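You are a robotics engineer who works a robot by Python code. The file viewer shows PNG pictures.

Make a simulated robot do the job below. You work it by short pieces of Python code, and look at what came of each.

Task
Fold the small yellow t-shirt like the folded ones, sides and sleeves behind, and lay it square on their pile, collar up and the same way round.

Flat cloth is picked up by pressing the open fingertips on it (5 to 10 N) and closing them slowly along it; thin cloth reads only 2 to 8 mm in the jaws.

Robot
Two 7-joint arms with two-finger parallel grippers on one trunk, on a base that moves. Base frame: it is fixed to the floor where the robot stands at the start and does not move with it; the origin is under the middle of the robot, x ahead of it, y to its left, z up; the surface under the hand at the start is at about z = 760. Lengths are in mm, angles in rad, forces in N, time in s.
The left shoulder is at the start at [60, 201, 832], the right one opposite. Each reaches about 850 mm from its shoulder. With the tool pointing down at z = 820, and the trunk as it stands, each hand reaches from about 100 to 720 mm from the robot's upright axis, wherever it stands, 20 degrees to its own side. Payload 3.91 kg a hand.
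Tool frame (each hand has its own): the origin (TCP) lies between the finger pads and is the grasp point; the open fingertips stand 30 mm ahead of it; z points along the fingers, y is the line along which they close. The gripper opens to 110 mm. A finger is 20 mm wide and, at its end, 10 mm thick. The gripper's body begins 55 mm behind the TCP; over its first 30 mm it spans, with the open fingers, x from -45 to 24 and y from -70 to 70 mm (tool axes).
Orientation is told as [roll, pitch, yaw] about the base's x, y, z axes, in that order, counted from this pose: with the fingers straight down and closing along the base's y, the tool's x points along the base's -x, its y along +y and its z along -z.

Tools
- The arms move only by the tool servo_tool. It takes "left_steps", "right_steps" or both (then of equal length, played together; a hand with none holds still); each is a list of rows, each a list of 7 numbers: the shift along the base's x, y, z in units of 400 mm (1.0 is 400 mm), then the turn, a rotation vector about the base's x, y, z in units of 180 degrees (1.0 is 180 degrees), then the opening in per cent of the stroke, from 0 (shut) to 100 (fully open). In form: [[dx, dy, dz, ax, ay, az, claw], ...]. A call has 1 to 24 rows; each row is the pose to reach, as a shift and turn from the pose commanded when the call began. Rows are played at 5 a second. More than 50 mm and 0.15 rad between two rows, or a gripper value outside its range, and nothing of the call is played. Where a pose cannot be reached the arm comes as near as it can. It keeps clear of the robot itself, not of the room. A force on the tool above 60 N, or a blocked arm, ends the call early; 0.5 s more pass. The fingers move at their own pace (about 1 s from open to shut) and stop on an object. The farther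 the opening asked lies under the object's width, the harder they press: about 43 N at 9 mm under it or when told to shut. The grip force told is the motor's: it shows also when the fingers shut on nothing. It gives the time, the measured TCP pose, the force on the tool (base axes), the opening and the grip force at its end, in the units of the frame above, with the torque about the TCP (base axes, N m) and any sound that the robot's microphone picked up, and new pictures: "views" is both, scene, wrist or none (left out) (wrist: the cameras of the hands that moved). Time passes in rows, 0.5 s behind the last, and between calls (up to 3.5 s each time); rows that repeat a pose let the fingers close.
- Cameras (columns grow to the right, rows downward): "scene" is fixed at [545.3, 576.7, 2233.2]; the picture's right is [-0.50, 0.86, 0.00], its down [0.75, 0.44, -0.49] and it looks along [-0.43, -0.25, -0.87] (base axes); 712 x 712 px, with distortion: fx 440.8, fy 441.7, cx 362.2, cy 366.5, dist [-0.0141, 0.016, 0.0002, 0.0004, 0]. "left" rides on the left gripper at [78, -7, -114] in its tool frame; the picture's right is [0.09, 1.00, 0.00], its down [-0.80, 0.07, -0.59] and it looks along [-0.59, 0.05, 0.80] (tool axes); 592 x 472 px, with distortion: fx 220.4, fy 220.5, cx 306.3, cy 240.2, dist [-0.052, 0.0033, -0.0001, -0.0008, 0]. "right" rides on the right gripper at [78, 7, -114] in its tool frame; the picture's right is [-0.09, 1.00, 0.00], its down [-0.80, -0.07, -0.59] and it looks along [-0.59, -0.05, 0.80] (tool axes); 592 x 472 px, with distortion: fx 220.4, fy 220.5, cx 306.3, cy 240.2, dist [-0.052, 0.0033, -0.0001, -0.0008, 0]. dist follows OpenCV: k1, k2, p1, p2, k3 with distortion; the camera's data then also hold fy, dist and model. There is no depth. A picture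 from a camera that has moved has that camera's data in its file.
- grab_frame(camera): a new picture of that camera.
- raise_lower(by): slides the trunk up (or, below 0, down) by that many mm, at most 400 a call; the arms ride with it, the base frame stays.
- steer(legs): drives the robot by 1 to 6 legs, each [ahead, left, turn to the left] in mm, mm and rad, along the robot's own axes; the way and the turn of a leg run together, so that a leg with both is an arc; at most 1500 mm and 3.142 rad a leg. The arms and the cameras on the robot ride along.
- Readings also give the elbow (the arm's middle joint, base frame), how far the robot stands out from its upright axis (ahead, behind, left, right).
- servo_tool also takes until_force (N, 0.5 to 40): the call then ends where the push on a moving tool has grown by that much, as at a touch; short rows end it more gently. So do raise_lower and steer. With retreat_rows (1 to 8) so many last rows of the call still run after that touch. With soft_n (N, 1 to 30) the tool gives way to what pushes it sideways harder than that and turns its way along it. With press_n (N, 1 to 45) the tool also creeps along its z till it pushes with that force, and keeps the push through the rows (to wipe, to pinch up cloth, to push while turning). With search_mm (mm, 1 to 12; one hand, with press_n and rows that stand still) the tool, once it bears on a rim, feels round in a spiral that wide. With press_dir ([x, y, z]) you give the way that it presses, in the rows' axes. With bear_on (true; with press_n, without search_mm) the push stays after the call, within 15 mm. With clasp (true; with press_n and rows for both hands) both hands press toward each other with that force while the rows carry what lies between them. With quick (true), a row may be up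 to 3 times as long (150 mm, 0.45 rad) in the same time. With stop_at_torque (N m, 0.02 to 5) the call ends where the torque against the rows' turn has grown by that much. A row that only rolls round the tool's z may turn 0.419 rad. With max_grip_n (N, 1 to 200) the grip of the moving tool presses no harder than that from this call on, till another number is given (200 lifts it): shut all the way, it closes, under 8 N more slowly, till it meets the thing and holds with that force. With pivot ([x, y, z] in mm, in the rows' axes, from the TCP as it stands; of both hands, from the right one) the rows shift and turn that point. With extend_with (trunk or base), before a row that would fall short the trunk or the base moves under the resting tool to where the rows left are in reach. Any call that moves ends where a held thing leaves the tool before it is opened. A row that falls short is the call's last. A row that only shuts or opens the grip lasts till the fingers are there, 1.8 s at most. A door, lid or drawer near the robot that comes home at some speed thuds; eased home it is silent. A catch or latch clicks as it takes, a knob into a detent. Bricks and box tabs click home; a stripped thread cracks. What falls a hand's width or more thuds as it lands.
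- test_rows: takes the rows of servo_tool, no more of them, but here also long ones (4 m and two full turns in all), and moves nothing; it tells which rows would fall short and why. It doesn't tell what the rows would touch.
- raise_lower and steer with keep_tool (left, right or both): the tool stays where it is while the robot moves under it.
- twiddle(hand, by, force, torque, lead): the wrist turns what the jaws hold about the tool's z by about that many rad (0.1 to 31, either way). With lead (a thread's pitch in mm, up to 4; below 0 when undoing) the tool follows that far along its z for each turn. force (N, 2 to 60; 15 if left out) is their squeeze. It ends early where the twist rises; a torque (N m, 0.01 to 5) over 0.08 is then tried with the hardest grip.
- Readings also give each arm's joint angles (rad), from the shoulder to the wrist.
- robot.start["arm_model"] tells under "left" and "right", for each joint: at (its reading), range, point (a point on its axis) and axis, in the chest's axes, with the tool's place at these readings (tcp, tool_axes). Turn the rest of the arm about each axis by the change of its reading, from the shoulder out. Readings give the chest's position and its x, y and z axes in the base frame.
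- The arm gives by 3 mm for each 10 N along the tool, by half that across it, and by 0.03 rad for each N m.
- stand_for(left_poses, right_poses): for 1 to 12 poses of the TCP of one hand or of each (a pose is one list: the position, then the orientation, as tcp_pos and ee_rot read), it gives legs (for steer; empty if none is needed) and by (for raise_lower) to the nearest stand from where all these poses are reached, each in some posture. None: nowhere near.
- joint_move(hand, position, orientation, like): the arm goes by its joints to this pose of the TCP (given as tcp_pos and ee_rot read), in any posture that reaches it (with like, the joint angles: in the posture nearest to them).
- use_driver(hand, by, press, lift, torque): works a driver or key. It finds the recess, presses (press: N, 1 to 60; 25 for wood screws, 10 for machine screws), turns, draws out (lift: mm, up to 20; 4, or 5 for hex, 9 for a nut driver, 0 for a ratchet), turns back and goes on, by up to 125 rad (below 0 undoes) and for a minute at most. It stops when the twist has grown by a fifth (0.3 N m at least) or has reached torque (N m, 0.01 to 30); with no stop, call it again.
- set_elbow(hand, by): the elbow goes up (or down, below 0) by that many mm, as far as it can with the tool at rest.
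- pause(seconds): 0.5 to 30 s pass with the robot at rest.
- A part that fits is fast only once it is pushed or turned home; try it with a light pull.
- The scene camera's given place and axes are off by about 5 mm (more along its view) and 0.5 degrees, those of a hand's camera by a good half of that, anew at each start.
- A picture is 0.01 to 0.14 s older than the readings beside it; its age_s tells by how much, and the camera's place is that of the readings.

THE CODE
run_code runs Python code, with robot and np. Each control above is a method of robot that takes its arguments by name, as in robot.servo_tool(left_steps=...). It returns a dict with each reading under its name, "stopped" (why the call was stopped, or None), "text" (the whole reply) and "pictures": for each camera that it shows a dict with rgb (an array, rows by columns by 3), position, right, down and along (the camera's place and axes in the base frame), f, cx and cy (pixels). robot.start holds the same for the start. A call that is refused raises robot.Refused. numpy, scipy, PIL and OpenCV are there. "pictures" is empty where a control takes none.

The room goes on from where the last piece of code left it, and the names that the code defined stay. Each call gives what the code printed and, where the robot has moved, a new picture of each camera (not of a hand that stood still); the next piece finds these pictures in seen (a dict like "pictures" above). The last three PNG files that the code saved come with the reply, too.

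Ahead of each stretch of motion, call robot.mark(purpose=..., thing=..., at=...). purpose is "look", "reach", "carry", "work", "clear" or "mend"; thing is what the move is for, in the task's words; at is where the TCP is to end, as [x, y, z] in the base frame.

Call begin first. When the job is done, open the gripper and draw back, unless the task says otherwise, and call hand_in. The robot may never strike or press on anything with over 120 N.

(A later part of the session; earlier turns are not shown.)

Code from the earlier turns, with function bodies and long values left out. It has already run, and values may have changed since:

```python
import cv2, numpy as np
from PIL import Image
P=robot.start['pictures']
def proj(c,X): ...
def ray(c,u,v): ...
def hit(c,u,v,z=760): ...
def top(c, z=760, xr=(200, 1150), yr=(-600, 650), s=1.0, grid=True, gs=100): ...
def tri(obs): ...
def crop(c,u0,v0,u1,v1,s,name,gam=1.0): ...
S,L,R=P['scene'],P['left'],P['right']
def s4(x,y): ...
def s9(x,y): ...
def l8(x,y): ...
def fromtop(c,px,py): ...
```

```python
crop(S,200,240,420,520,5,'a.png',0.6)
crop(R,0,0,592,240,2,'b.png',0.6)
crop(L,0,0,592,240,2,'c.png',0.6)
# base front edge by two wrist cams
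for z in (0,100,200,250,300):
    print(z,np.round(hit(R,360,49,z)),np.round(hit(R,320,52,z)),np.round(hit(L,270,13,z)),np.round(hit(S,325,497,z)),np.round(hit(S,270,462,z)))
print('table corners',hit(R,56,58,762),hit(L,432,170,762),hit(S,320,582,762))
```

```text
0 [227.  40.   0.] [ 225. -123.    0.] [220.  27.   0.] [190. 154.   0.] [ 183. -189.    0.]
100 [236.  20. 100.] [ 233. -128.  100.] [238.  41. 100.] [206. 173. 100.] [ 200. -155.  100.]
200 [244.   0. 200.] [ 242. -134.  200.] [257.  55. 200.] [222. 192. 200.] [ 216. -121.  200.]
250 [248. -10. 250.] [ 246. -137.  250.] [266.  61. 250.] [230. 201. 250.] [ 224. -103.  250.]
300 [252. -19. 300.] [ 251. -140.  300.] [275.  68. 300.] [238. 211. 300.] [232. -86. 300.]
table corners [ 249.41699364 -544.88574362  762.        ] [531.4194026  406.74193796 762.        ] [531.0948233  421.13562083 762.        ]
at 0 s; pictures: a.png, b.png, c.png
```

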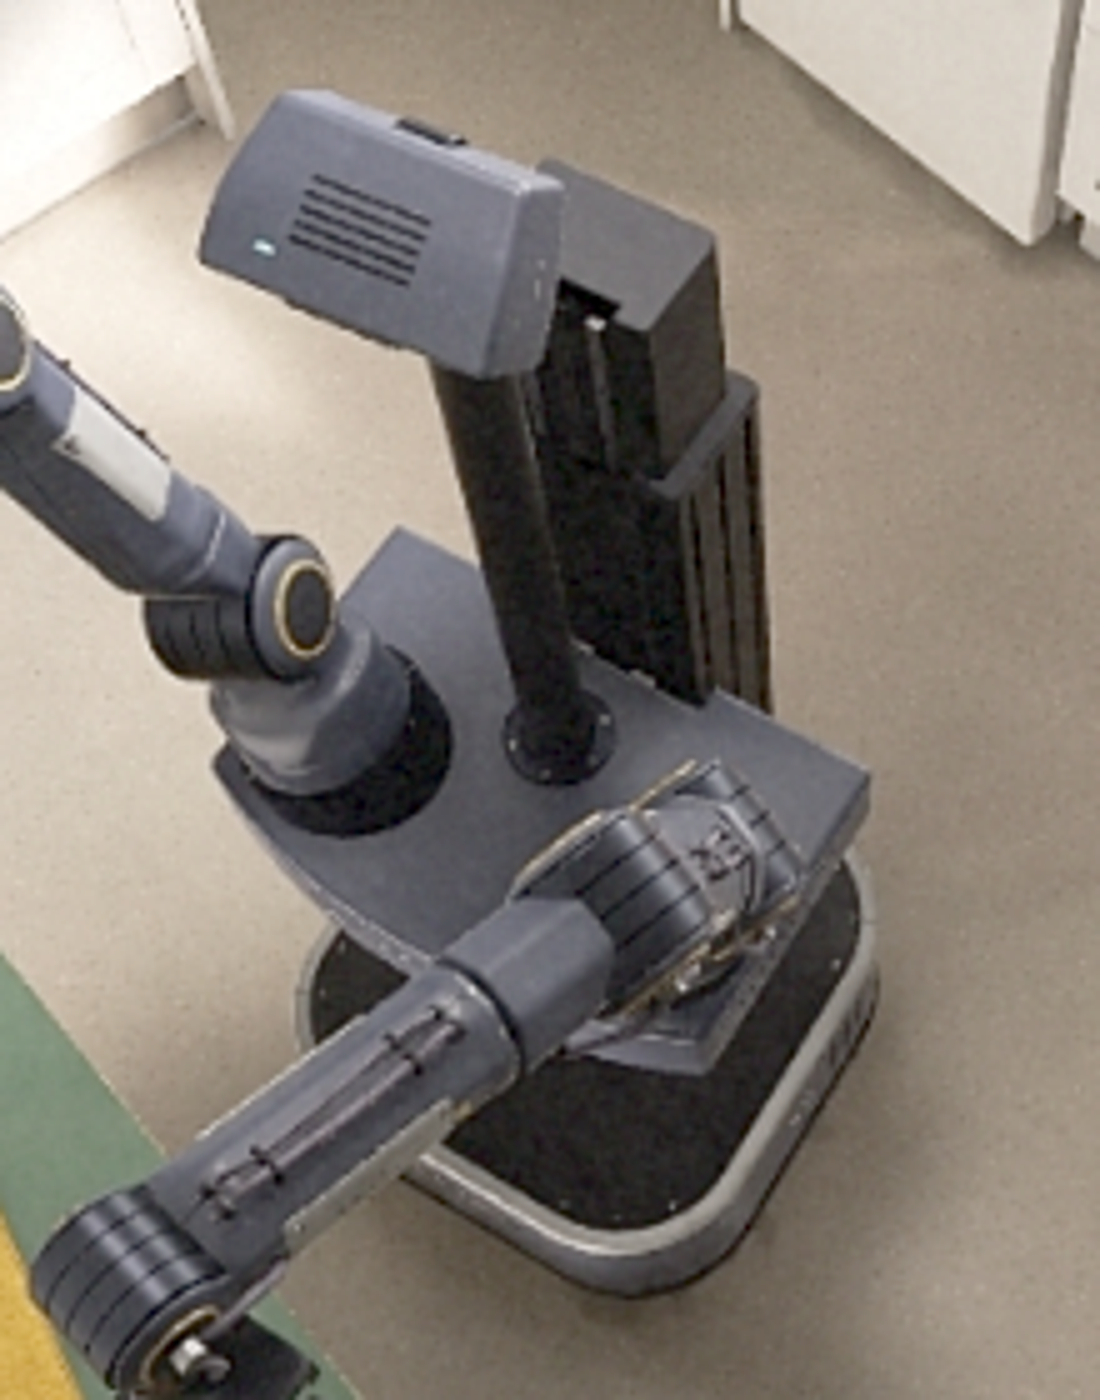

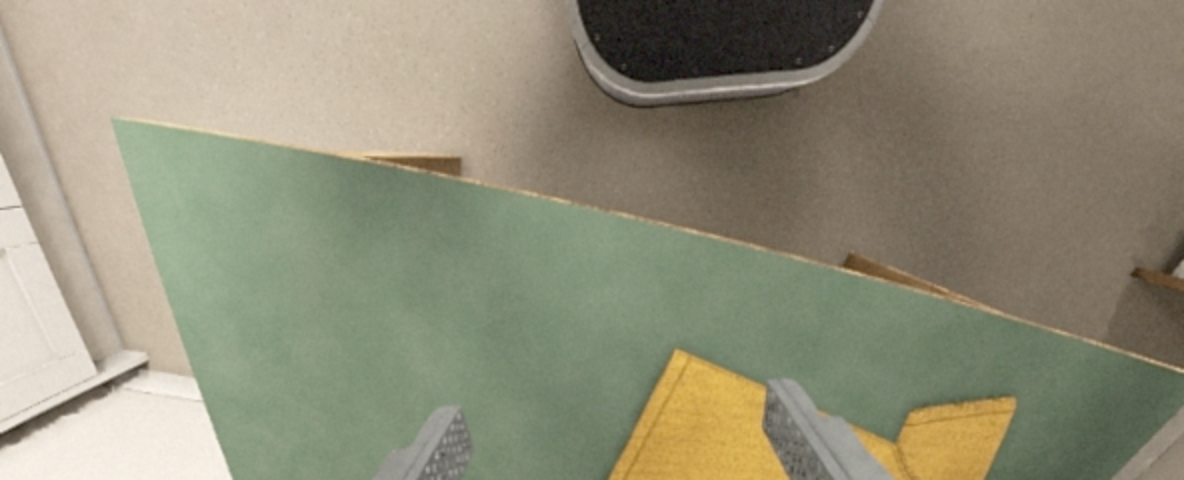

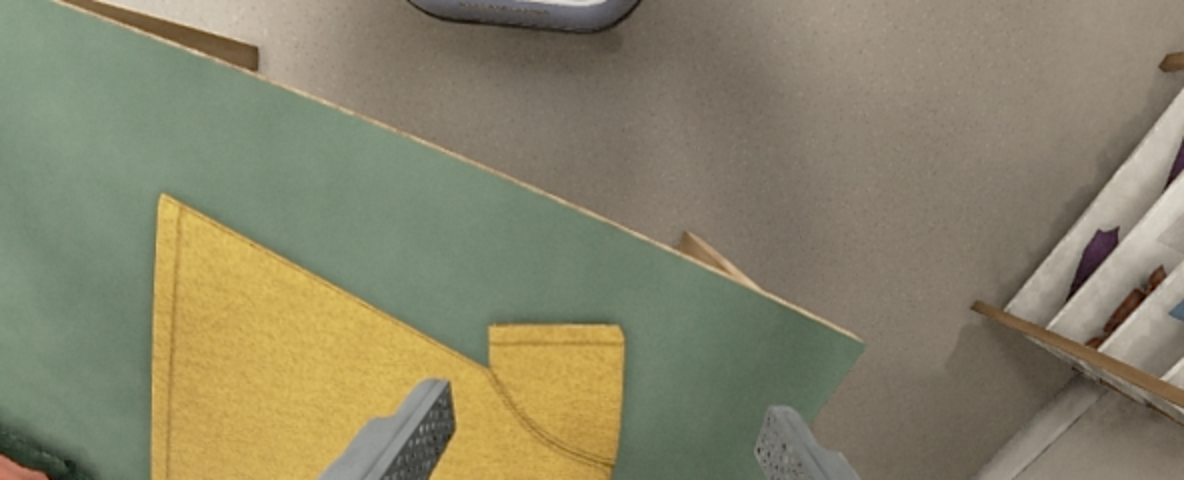

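```python
from scipy.spatial.transform import Rotation as Rot, Slerp
from scipy.optimize import least_squares
ZT=762.
def view(c,O,ang,ur,vr,z=ZT+3,s=2.0,off=(0,0),gs=50,gam=1.0):
    # picture: right = -u (collar left), up = +v (far)
    u=np.array([np.cos(ang),np.sin(ang)]); v=np.array([u[1],-u[0]])
    us=np.arange(ur[1],ur[0],-1/s); vs=np.arange(vr[1],vr[0],-1/s)
    U,V=np.meshgrid(us,vs); XY=np.asarray(O)[:2]-np.asarray(off)+U[...,None]*u+V[...,None]*v
    uv=proj(c,np.concatenate([XY,np.full(U.shape+(1,),z)],-1)).astype(np.float32)
    o=cv2.remap(np.ascontiguousarray(c['rgb']),uv[...,0],uv[...,1],cv2.INTER_CUBIC)
    if gam!=1: o=((o/255.)**gam*255).astype(np.uint8)
    g=o.copy()
    for x in range(int(np.ceil(ur[0]/gs))*gs,int(ur[1]),gs):
        r=int(round((ur[1]-x)*s)); cv2.line(g,(r,0),(r,o.shape[0]),(255,255,255),1)
        for q in (o,g): cv2.putText(q,str(x),(r+2,14),0,0.45,(255,255,255),1)
    for y in range(int(np.ceil(vr[0]/gs))*gs,int(vr[1]),gs):
        r=int(round((vr[1]-y)*s)); cv2.line(g,(0,r),(o.shape[1],r),(255,255,255),1)
        for q in (o,g): cv2.putText(q,str(y),(2,r-2),0,0.45,(255,255,255),1)
    return cv2.addWeighted(o,0.7,g,0.3,0)
O=np.array([609.5,-223.]); ang=np.radians(62.3)
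Image.fromarray(view(S,O,ang,(-50,500),(-300,300),off=(8,-3))).save('a.png')
AM=robot.start['arm_model']
def fk(h,q):
    m=AM[h]; Rm=np.eye(3); t=np.zeros(3); pts=[]
    for i in range(7):
        a=np.array(m['axis'][i]); p=np.array(m['point'][i]); pts.append(Rm@p+t)
        r=Rot.from_rotvec(a/np.linalg.norm(a)*(q[i]-m['at'][i])).as_matrix()
        t=Rm@(p-r@p)+t; Rm=Rm@r
    return Rm@np.array(m['tcp'])+t, Rm@np.array(m['tool_axes']).T, pts
R0=np.diag([-1.,1,-1])
def Rz(a): return Rot.from_rotvec([0,0,a]).as_matrix()
def ik(h,pos,Rt,base,q0=None):
    bx,by,bh,bz=base; Rb=Rz(bh); p=Rb.T@(np.array(pos)-[bx,by,832+bz]); Rr=Rb.T@Rt
    rg=np.array(AM[h]['range']); q0=np.array(AM[h]['at'] if q0 is None else q0)
    def f(q):
        a,b,_=fk(h,q); return np.r_[a-p,200*Rot.from_matrix(b@Rr.T).as_rotvec(),0.5*(q-q0)]
    r=least_squares(f,np.clip(q0,rg[:,0]+.06,rg[:,1]-.06),bounds=(rg[:,0]+.05,rg[:,1]-.05),max_nfev=60)
    return r.x,np.linalg.norm(r.fun[:6])
tn=np.array([np.cos(np.radians(-16.4)),np.sin(np.radians(-16.4))]); tt=np.array([-tn[1],tn[0]])
def T(a,b): return a*tn+b*tt
def iT(p): return np.round([np.dot(p[:2],tn),np.dot(p[:2],tt)],1)
U=np.array([np.cos(ang),np.sin(ang)]); V=np.array([U[1],-U[0]])
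print(iT(np.array([249,-545])),iT(np.array([531,407])))
pl=O+405*U+88*V; pr=O+16*U+88*V; print(pl,pr,iT(pl),iT(pr))
hd=ang-np.pi/2
for a0 in (140,170):
  for bz in (150,220,280):
    base=(*T(a0,130),np.radians(-16.4),bz); out=[]
    for h,p,sg in (('left',pl,-1),('right',pr,1)):
        q=None
        for (dv,z,tilt) in ((0,900,0),(0,792,0),(0,950,15),(0,1150,30),(-150,980,25),(-290,800,20)):
            Rt=Rot.from_rotvec(-np.radians(tilt)*np.r_[U,0]).as_matrix()@Rz(hd+sg*np.pi/2)@R0
            q,e=ik(h,np.r_[p+dv*V,z],Rt,base,q); out.append((round(e),round(q[3],2),round(q[5],2)))
    print(a0,bz,out)
```

```text
[ 392.7 -452.5] [394.5 540.4]
[875.67566758  94.67831841] [ 694.8521118  -249.73980201] [813.3 338.1] [737.1 -43.4]
140 150 [(0, np.float64(0.53), np.float64(1.52)), (0, np.float64(0.66), np.float64(1.29)), (0, np.float64(0.89), np.float64(1.19)), (0, np.float64(0.61), np.float64(1.37)), (0, np.float64(1.71), np.float64(0.75)), (0, np.float64(2.28), np.float64(0.09)), (0, np.float64(1.11), np.float64(1.32)), (0, np.float64(1.18), np.float64(1.09)), (0, np.float64(1.31), np.float64(1.1)), (0, np.float64(1.07), np.float64(1.33)), (0, np.float64(1.95), np.float64(0.9)), (0, np.float64(2.49), np.float64(0.73))]
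140 220 [(0, np.float64(0.64), np.float64(1.37)), (0, np.float64(0.64), np.float64(1.2)), (0, np.float64(1.0), np.float64(1.03)), (0, np.float64(0.91), np.float64(1.13)), (0, np.float64(1.81), np.float64(0.56)), (0, np.float64(2.26), np.float64(-0.18)), (0, np.float64(1.17), np.float64(1.17)), (0, np.float64(1.17), np.float64(0.98)), (0, np.float64(1.4), np.float64(0.94)), (0, np.float64(1.29), np.float64(1.13)), (0, np.float64(2.06), np.float64(0.73)), (0, np.float64(2.46), np.float64(0.95))]
140 280 [(0, np.float64(0.66), np.float64(1.27)), (0, np.float64(0.55), np.float64(1.14)), (0, np.float64(1.04), np.float64(0.91)), (0, np.float64(1.08), np.float64(0.96)), (0, np.float64(1.86), np.float64(0.39)), (0, np.float64(2.19), np.float64(-0.36)), (0, np.float64(1.19), np.float64(1.06)), (0, np.float64(1.12), np.float64(0.9)), (0, np.float64(1.44), np.float64(0.82)), (0, np.float64(1.43), np.float64(0.97)), (0, np.float64(2.12), np.float64(0.62)), (0, np.float64(2.38), np.float64(1.05))]
170 150 [(0, np.float64(0.81), np.float64(1.42)), (0, np.float64(0.9), np.float64(1.2)), (0, np.float64(1.08), np.float64(1.13)), (0, np.float64(0.83), np.float64(1.31)), (0, np.float64(1.81), np.float64(0.74)), (0, np.float64(2.37), np.float64(0.03)), (0, np.float64(1.27), np.float64(1.26)), (0, np.float64(1.34), np.float64(1.03)), (0, np.float64(1.45), np.float64(1.06)), (0, np.float64(1.2), np.float64(1.31)), (0, np.float64(2.04), np.float64(0.9)), (0, np.float64(2.57), np.float64(0.79))]
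170 220 [(0, np.float64(0.89), np.float64(1.27)), (0, np.float64(0.89), np.float64(1.09)), (0, np.float64(1.17), np.float64(0.97)), (0, np.float64(1.08), np.float64(1.09)), (0, np.float64(1.92), np.float64(0.54)), (0, np.float64(2.35), np.float64(-0.26)), (0, np.float64(1.33), np.float64(1.11)), (0, np.float64(1.33), np.float64(0.91)), (0, np.float64(1.54), np.float64(0.9)), (0, np.float64(1.41), np.float64(1.11)), (0, np.float64(2.16), np.float64(0.73)), (0, np.float64(2.54), np.float64(1.05))]
170 280 [(0, np.float64(0.9), np.float64(1.17)), (0, np.float64(0.82), np.float64(1.03)), (0, np.float64(1.21), np.float64(0.85)), (0, np.float64(1.23), np.float64(0.92)), (0, np.float64(1.97), np.float64(0.36)), (0, np.float64(2.28), np.float64(-0.46)), (0, np.float64(1.34), np.float64(1.0)), (0, np.float64(1.28), np.float64(0.83)), (0, np.float64(1.57), np.float64(0.77)), (0, np.float64(1.55), np.float64(0.96)), (0, np.float64(2.22), np.float64(0.64)), (0, np.float64(2.46), np.float64(1.15))]
at 0 s; pictures: a.png
```

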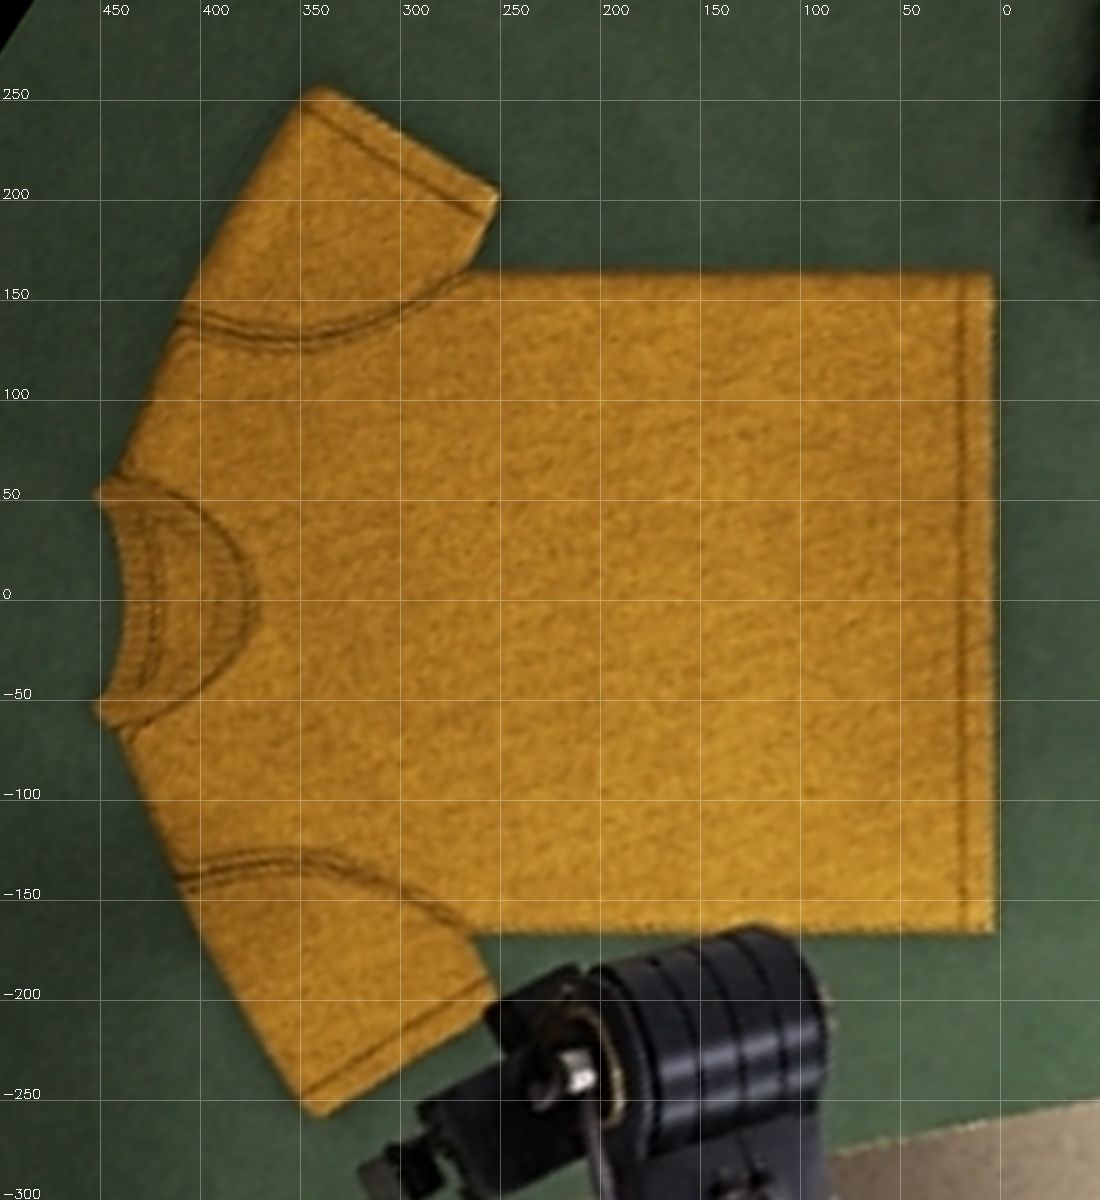

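```python
fr=[robot.grab_frame(camera='scene') for i in range(6)]
Sa=dict(S); Sa['rgb']=np.mean([f['pictures']['scene']['rgb'] for f in fr],0).astype(np.uint8)
PC=np.array([772.,-465.]); pang=np.radians(143)
Image.fromarray(view(Sa,PC,pang,(-170,170),(-150,150),z=805,s=3,off=(8,-3),gs=25,gam=0.7)).save('a.png')
Image.fromarray(view(L,PC,pang,(-170,170),(-150,150),z=805,s=3,gs=25,gam=0.7)).save('b.png')
print(fr[-1]['clock'] if 'clock' in fr[-1] else fr[-1].keys())
```

```text
dict_keys(['stopped', 'text', 'taken', 'pictures'])
at 0 s; pictures: a.png, b.png
```

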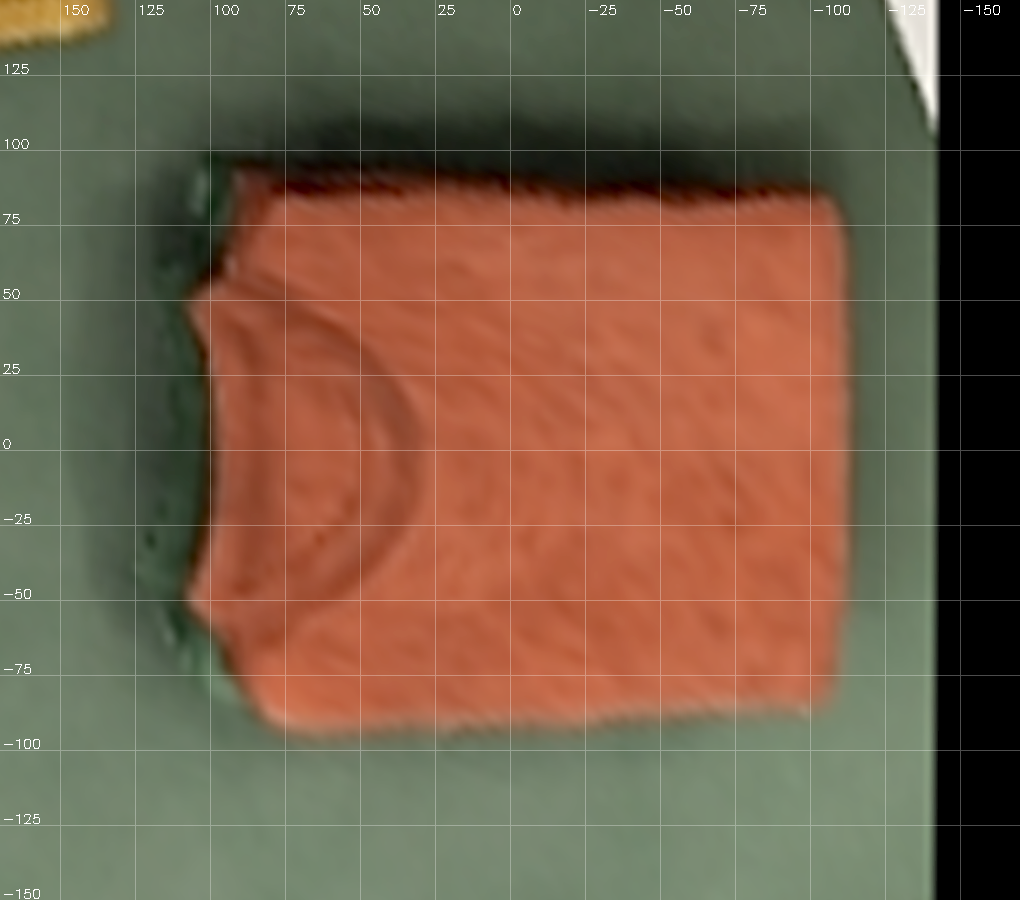

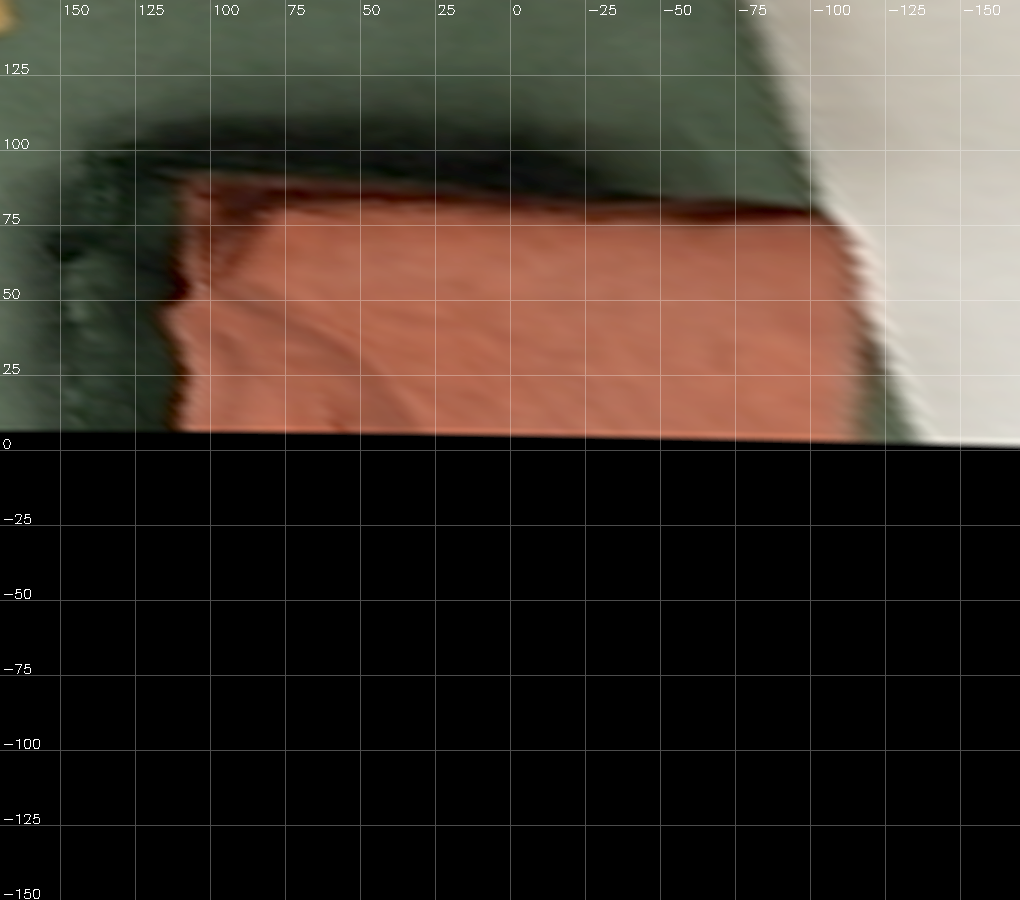

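```python
from scipy.interpolate import PchipInterpolator
from scipy.spatial.transform import RotationSpline
last=dict(robot.start)
def upd(r,show=True):
    global last
    last.update({k:v for k,v in r.items()})
    if show:
        print('t',r.get('clock'),'stopped',r['stopped'])
        for h in ('left','right'):
            if h+'_tcp_pos' in r:
                print(h,r[h+'_tcp_pos'],iT(np.array(r[h+'_tcp_pos'])),'rot',r[h+'_ee_rot'],'F',r[h+'_force'],'w',r[h+'_grip_width'],'g',r[h+'_grasp_force'],'q',r[h+'_joint angles'])
    return r
def pose(h): return np.array(last[h+'_tcp_pos'],float), Rot.from_euler('xyz',last[h+'_ee_rot']).as_matrix()@R0
def ori(yaw,tilt=0,tdir=(1,0)):
    # fingers lean by tilt (deg) toward the level direction tdir
    d=np.array([tdir[0],tdir[1],0.]); d/=np.linalg.norm(d)
    return Rot.from_rotvec(np.radians(tilt)*np.cross([0,0,-1.],d)).as_matrix()@Rz(yaw)@R0
def tip2tcp(p,Rm): return np.asarray(p,float)-30*Rm[:,2]
def path(h,wps,n,ease=True,start=None):
    # wps: (t in 0..1, pos, R, open %) ; gives n absolute rows
    p0,r0=pose(h) if start is None else start[:2]
    o0=(min(100,last[h+'_grip_width']/1.1) if last[h+'_grasp_force']<5 else 0) if start is None else start[2]
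    ts=[0]+[w[0] for w in wps]
    ps=PchipInterpolator(ts,np.array([p0]+[w[1] for w in wps])); os_=[o0]+[w[3] for w in wps]
    sl=Slerp(ts,Rot.from_matrix(np.array([r0]+[w[2] for w in wps])))
    s=np.arange(1,n+1)/n
    if ease: s=0.55*s+0.45*(3*s*s-2*s**3)
    s=np.clip(s,0,1)
    return [(ps(t),sl(t).as_matrix(),float(np.interp(t,ts,os_))) for t in s]
def rows(h,pa):
    p0,r0=pose(h); out=[]
    for p,r,o in pa:
        out.append([*((np.asarray(p)-p0)/400),*(Rot.from_matrix(r@r0.T).as_rotvec()/np.pi),float(np.clip(o,0,100))])
    return [[float(x) for x in r] for r in out]
def steps(h,pa):
    pp=[pose(h)]+[(a[0],a[1]) for a in pa]
    return (round(max(np.linalg.norm(b[0]-a[0]) for a,b in zip(pp,pp[1:])),1),round(max(Rot.from_matrix(b[1]@a[1].T).magnitude() for a,b in zip(pp,pp[1:])),3))
def args(l,r):
    k={}
    if l is not None: k['left_steps']=rows('left',l)
    if r is not None: k['right_steps']=rows('right',r)
    return k
def test(l=None,r=None):
    print([steps(h,p) for h,p in (('left',l),('right',r)) if p is not None]); t=robot.test_rows(**args(l,r)); print(t['text']); return t
def go(l=None,r=None,show=True,**kw): return upd(robot.servo_tool(**args(l,r),**kw),show)
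robot.mark(purpose='reach',thing='small yellow t-shirt',at=[float(pl[0]),float(pl[1]),792.])
r=upd(robot.steer(legs=[[175,95,float(np.radians(-16.2))]])); print(r['text'])
r=upd(robot.raise_lower(by=170,keep_tool='both')); print(r['text'])
```

```text
t 1.9 stopped None
left [724.4, 104.7, 1015.8] [665.4 305. ] rot [0.0, 0.002, -0.286] F [-0.2, -0.3, 0.0] w 110.0 g 0.1 q [-0.333, 0.506, -0.03, 0.853, -0.335, 1.874, 0.22]
right [514.7, -231.6, 1034.8] [559.1 -76.9] rot [0.0, 0.002, -0.286] F [0.1, 0.0, -0.1] w 110.0 g 0.1 q [-0.291, 0.185, 0.148, 1.23, -0.36, 1.864, 0.358]
clock: 1.9
left_tcp_pos: [724.4, 104.7, 1015.8]
left_ee_rot: [0.0, 0.002, -0.286]
left_force: [-0.2, -0.3, 0.0]
left_torque: [0.06, -0.03, -0.01]
left_grip_width: 110.0
left_grasp_force: 0.1
left_joint angles: [-0.333, 0.506, -0.03, 0.853, -0.335, 1.874, 0.22]
left_elbow: [462.0, 249.0, 1128.0]
right_tcp_pos: [514.7, -231.6, 1034.8]
right_ee_rot: [0.0, 0.002, -0.286]
right_force: [0.1, 0.0, -0.1]
right_torque: [0.0, 0.0, 0.01]
right_grip_width: 110.0
right_grasp_force: 0.1
right_joint angles: [-0.291, 0.185, 0.148, 1.23, -0.36, 1.864, 0.358]
right_elbow: [215.0, -252.0, 1151.0]
trunk travel left (down, up): [-276.0, 314.0]
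robot x, y, heading: [186.3, 69.8, -0.284]
stands out: [550.0, 290.0, 320.0, 370.0]
chest position: [186.4, 67.4, 832.1]
chest axes: [[0.9592, -0.2827, -0.0019], [0.2827, 0.9592, 0.0001], [0.0018, -0.0006, 1.0]]
t 5.1 stopped None
left [724.0, 105.0, 1015.2] [664.9 305.1] rot [0.0, 0.002, -0.286] F [0.0, 0.0, -0.3] w 110.0 g 0.0 q [-0.23, 0.483, -0.052, 1.407, -0.33, 1.332, 0.276]
right [514.3, -231.5, 1034.3] [558.7 -76.9] rot [0.0, 0.002, -0.286] F [0.2, -0.2, 0.1] w 110.0 g 0.0 q [-0.187, 0.176, 0.079, 1.761, -0.363, 1.318, 0.377]
clock: 5.1
left_tcp_pos: [724.0, 105.0, 1015.2]
left_ee_rot: [0.0, 0.002, -0.286]
left_force: [0.0, 0.0, -0.3]
left_torque: [0.02, -0.01, -0.01]
left_grip_width: 110.0
left_grasp_force: 0.0
left_joint angles: [-0.23, 0.483, -0.052, 1.407, -0.33, 1.332, 0.276]
left_elbow: [466.0, 267.0, 1295.0]
right_tcp_pos: [514.3, -231.5, 1034.3]
right_ee_rot: [0.0, 0.002, -0.286]
right_force: [0.2, -0.2, 0.1]
right_torque: [0.03, 0.03, 0.0]
right_grip_width: 110.0
right_grasp_force: 0.0
right_joint angles: [-0.187, 0.176, 0.079, 1.761, -0.363, 1.318, 0.377]
right_elbow: [212.0, -258.0, 1318.0]
trunk travel left (down, up): [-446.0, 144.0]
robot x, y, heading: [186.3, 69.8, -0.284]
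stands out: [550.0, 290.0, 340.0, 380.0]
chest position: [186.6, 67.4, 1001.8]
chest axes: [[0.9592, -0.2827, -0.0018], [0.2827, 0.9592, 0.0001], [0.0017, -0.0006, 1.0]]
at 5 s; pictures: scene, right, left
```

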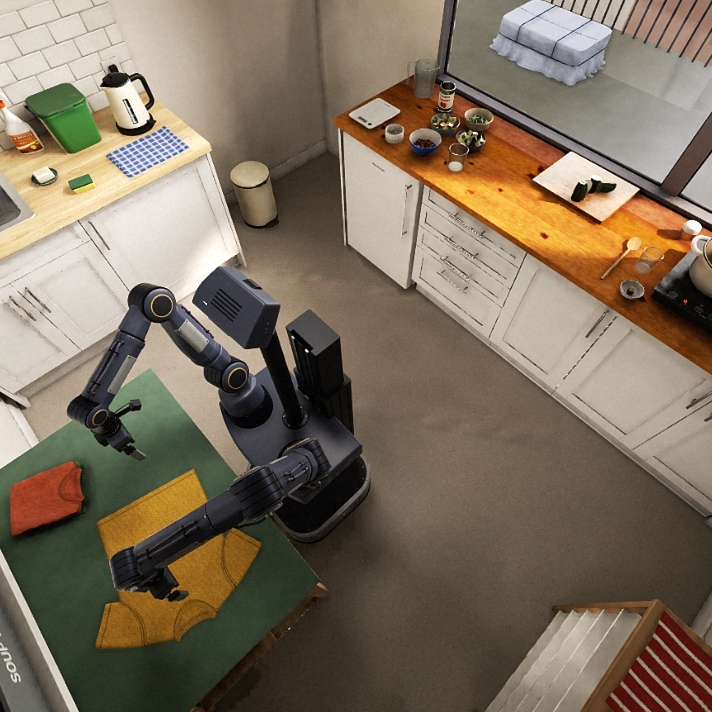

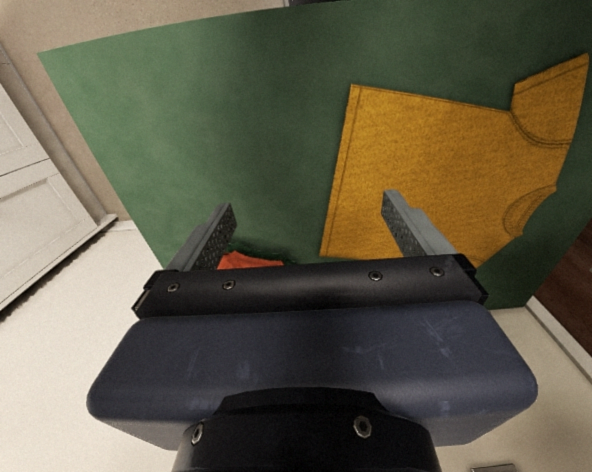

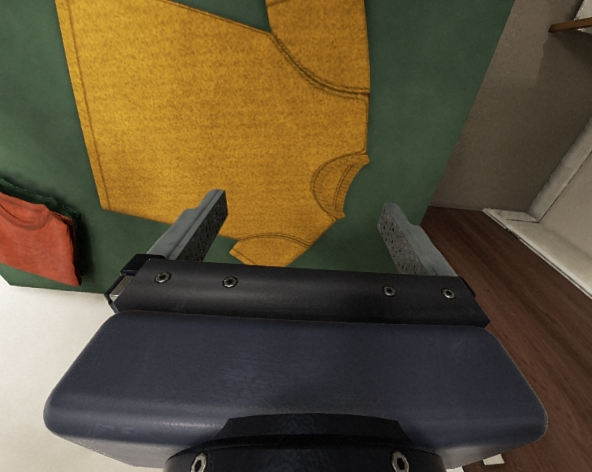

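```python
P1=dict(seen)
Image.fromarray(view(seen['left'],O,ang,(-50,500),(-300,300),s=1.6)).save('a.png')
Image.fromarray(view(seen['right'],O,ang,(-50,500),(-300,300),s=1.6)).save('b.png')
pl=O+412*U+91*V; pr=O+20*U+91*V
RL=ori(hd-np.pi/2); RR=ori(hd+np.pi/2)
l=path('left',[(1,np.r_[pl,850],RL,40)],15); r=path('right',[(1,np.r_[pr,850],RR,40)],15)
t=test(l,r)
```

```text
[(np.float64(18.6), 0.144), (np.float64(21.4), 0.112)]
every row is in reach
at 5 s; pictures: scene, a.png, b.png
```

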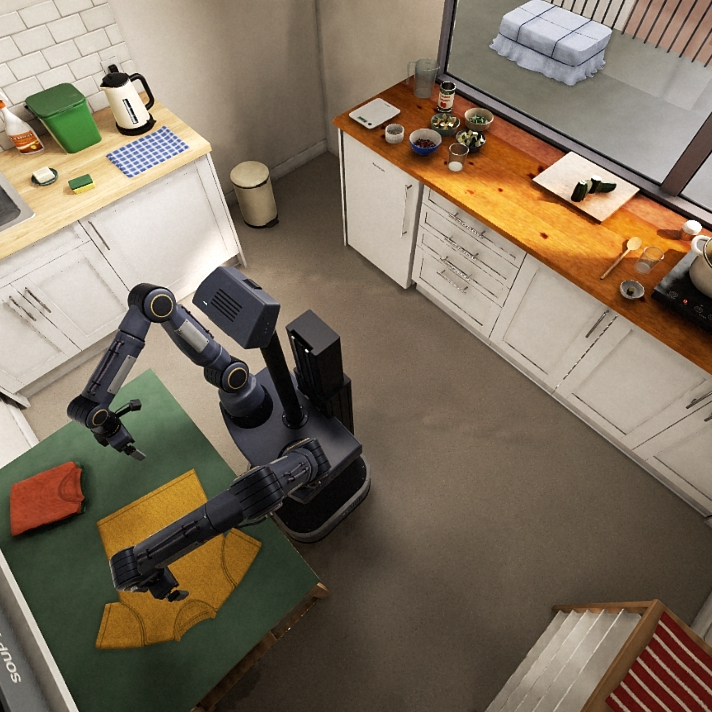

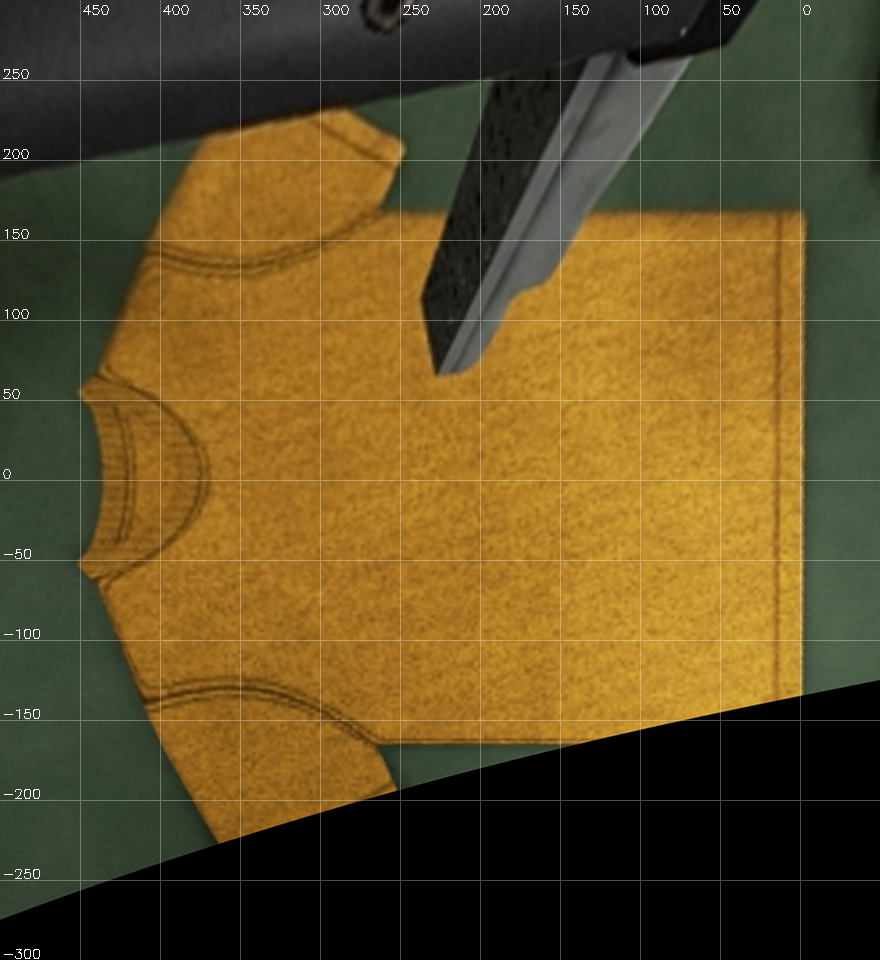

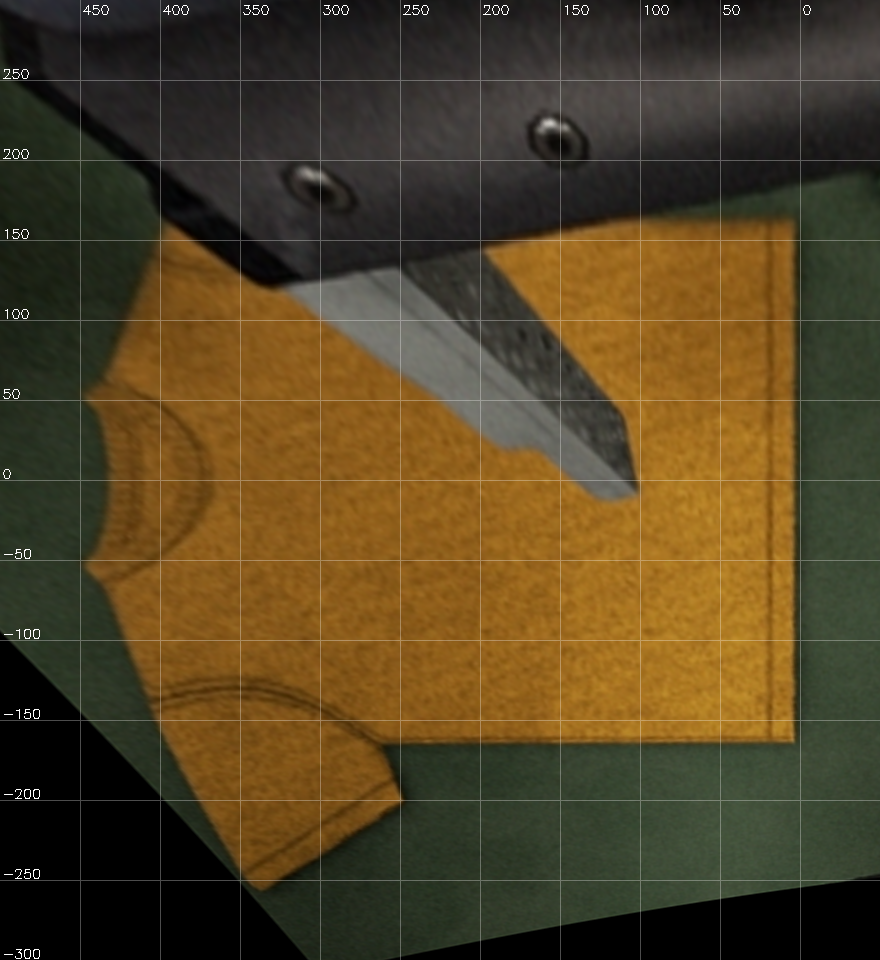

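```python
pl=O+408*U+91*V; pr=O+19*U+91*V
l=path('left',[(1,np.r_[pl,812],RL,40)],16); r=path('right',[(0.5,np.r_[0.45*pose('right')[0][:2]+0.55*pr,940],ori(-0.286+0.5*(hd+np.pi/2+0.286)),70),(1,np.r_[pr,812],RR,40)],16)
robot.mark(purpose='reach',thing='small yellow t-shirt',at=[float(pl[0]),float(pl[1]),792.])
r=go(l,r,views='wrist')
Image.fromarray(view(r['pictures']['left'],O,ang,(300,500),(0,200),s=4,gs=25)).save('a.png')
Image.fromarray(view(r['pictures']['right'],O,ang,(-70,130),(0,200),s=4,gs=25)).save('b.png')
```

```text
t 9.4 stopped None
left [879.7, 96.0, 814.0] [816.8 340.5] rot [-0.002, 0.005, -2.056] F [-0.1, 0.2, -0.1] w 43.9 g 0.0 q [0.108, 1.147, 0.227, 0.819, -0.597, 1.243, -1.569]
right [698.1, -248.7, 813.8] [739.9 -41.5] rot [0.002, 0.0, 1.087] F [0.2, -0.1, -0.1] w 43.9 g 0.0 q [0.037, 0.965, 0.22, 1.281, -0.627, 1.037, -0.92]
at 9 s; pictures: scene, right, left, a.png, b.png
```

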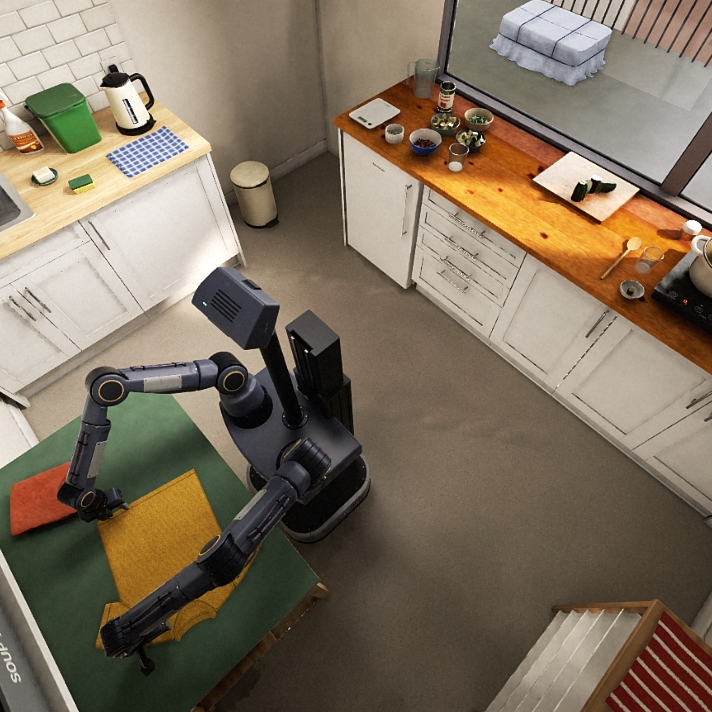

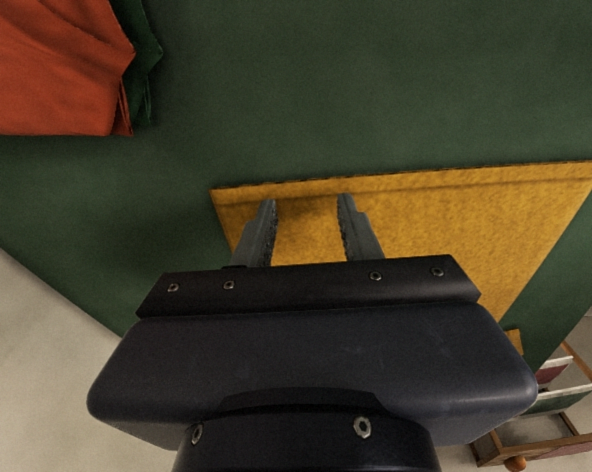

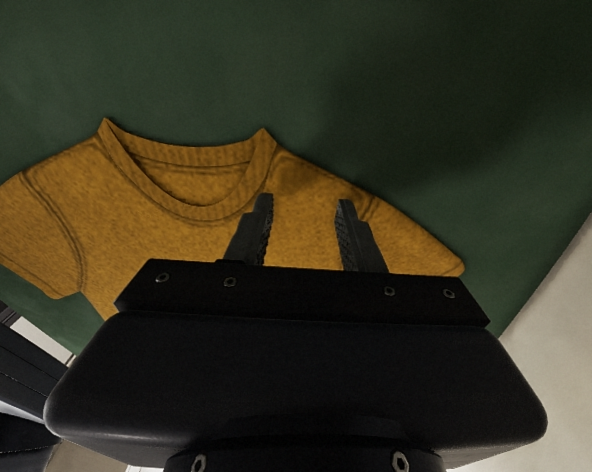

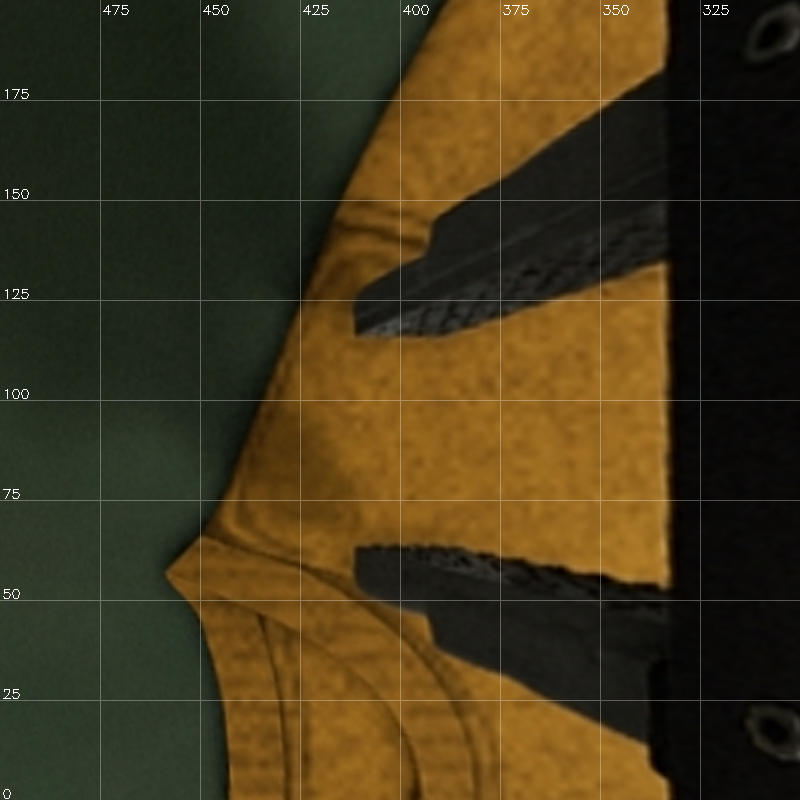

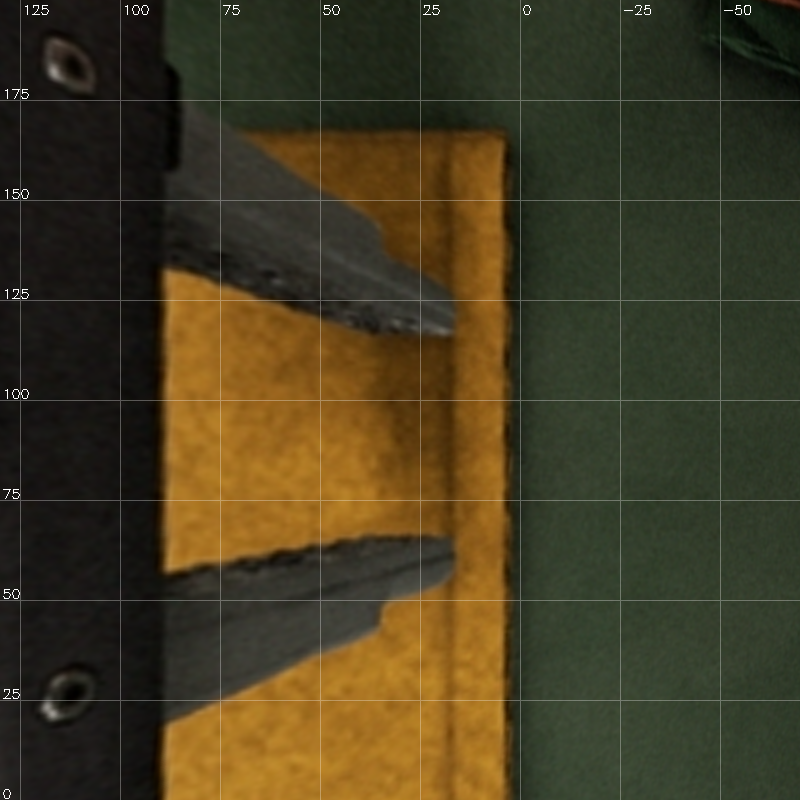

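```python
P2=dict(seen)
crop(seen['left'],60,90,400,260,4,'a.png',0.6)
crop(seen['right'],180,140,480,270,4,'b.png',0.6)
crop(seen['right'],0,0,200,160,6,'c.png',0.6)
print(tri([(P2['right'],212,190),(P1['left'],101,208),(P1['right'],319,254)]))
print(tri([(P2['left'],265,127),(P1['left'],344,217)]))
print(tri([(P2['left'],106,117),(P1['left'],369,161)]))
```

```text
(array([ 752.6924165 , -294.9698781 ,  769.71245677]), [array([ 2. , -0.2]), array([ 0.8, -1.5]), array([-0.5,  2. ])])
(array([873.7098772 , 153.13979651, 758.81151803]), [array([2.5, 3.7]), array([ 1.4, -0.5])])
(array([774.68649459, 204.87714876, 759.72918295]), [array([3.6, 3.7]), array([ 1.7, -0.2])])
at 9 s; pictures: a.png, b.png, c.png
```

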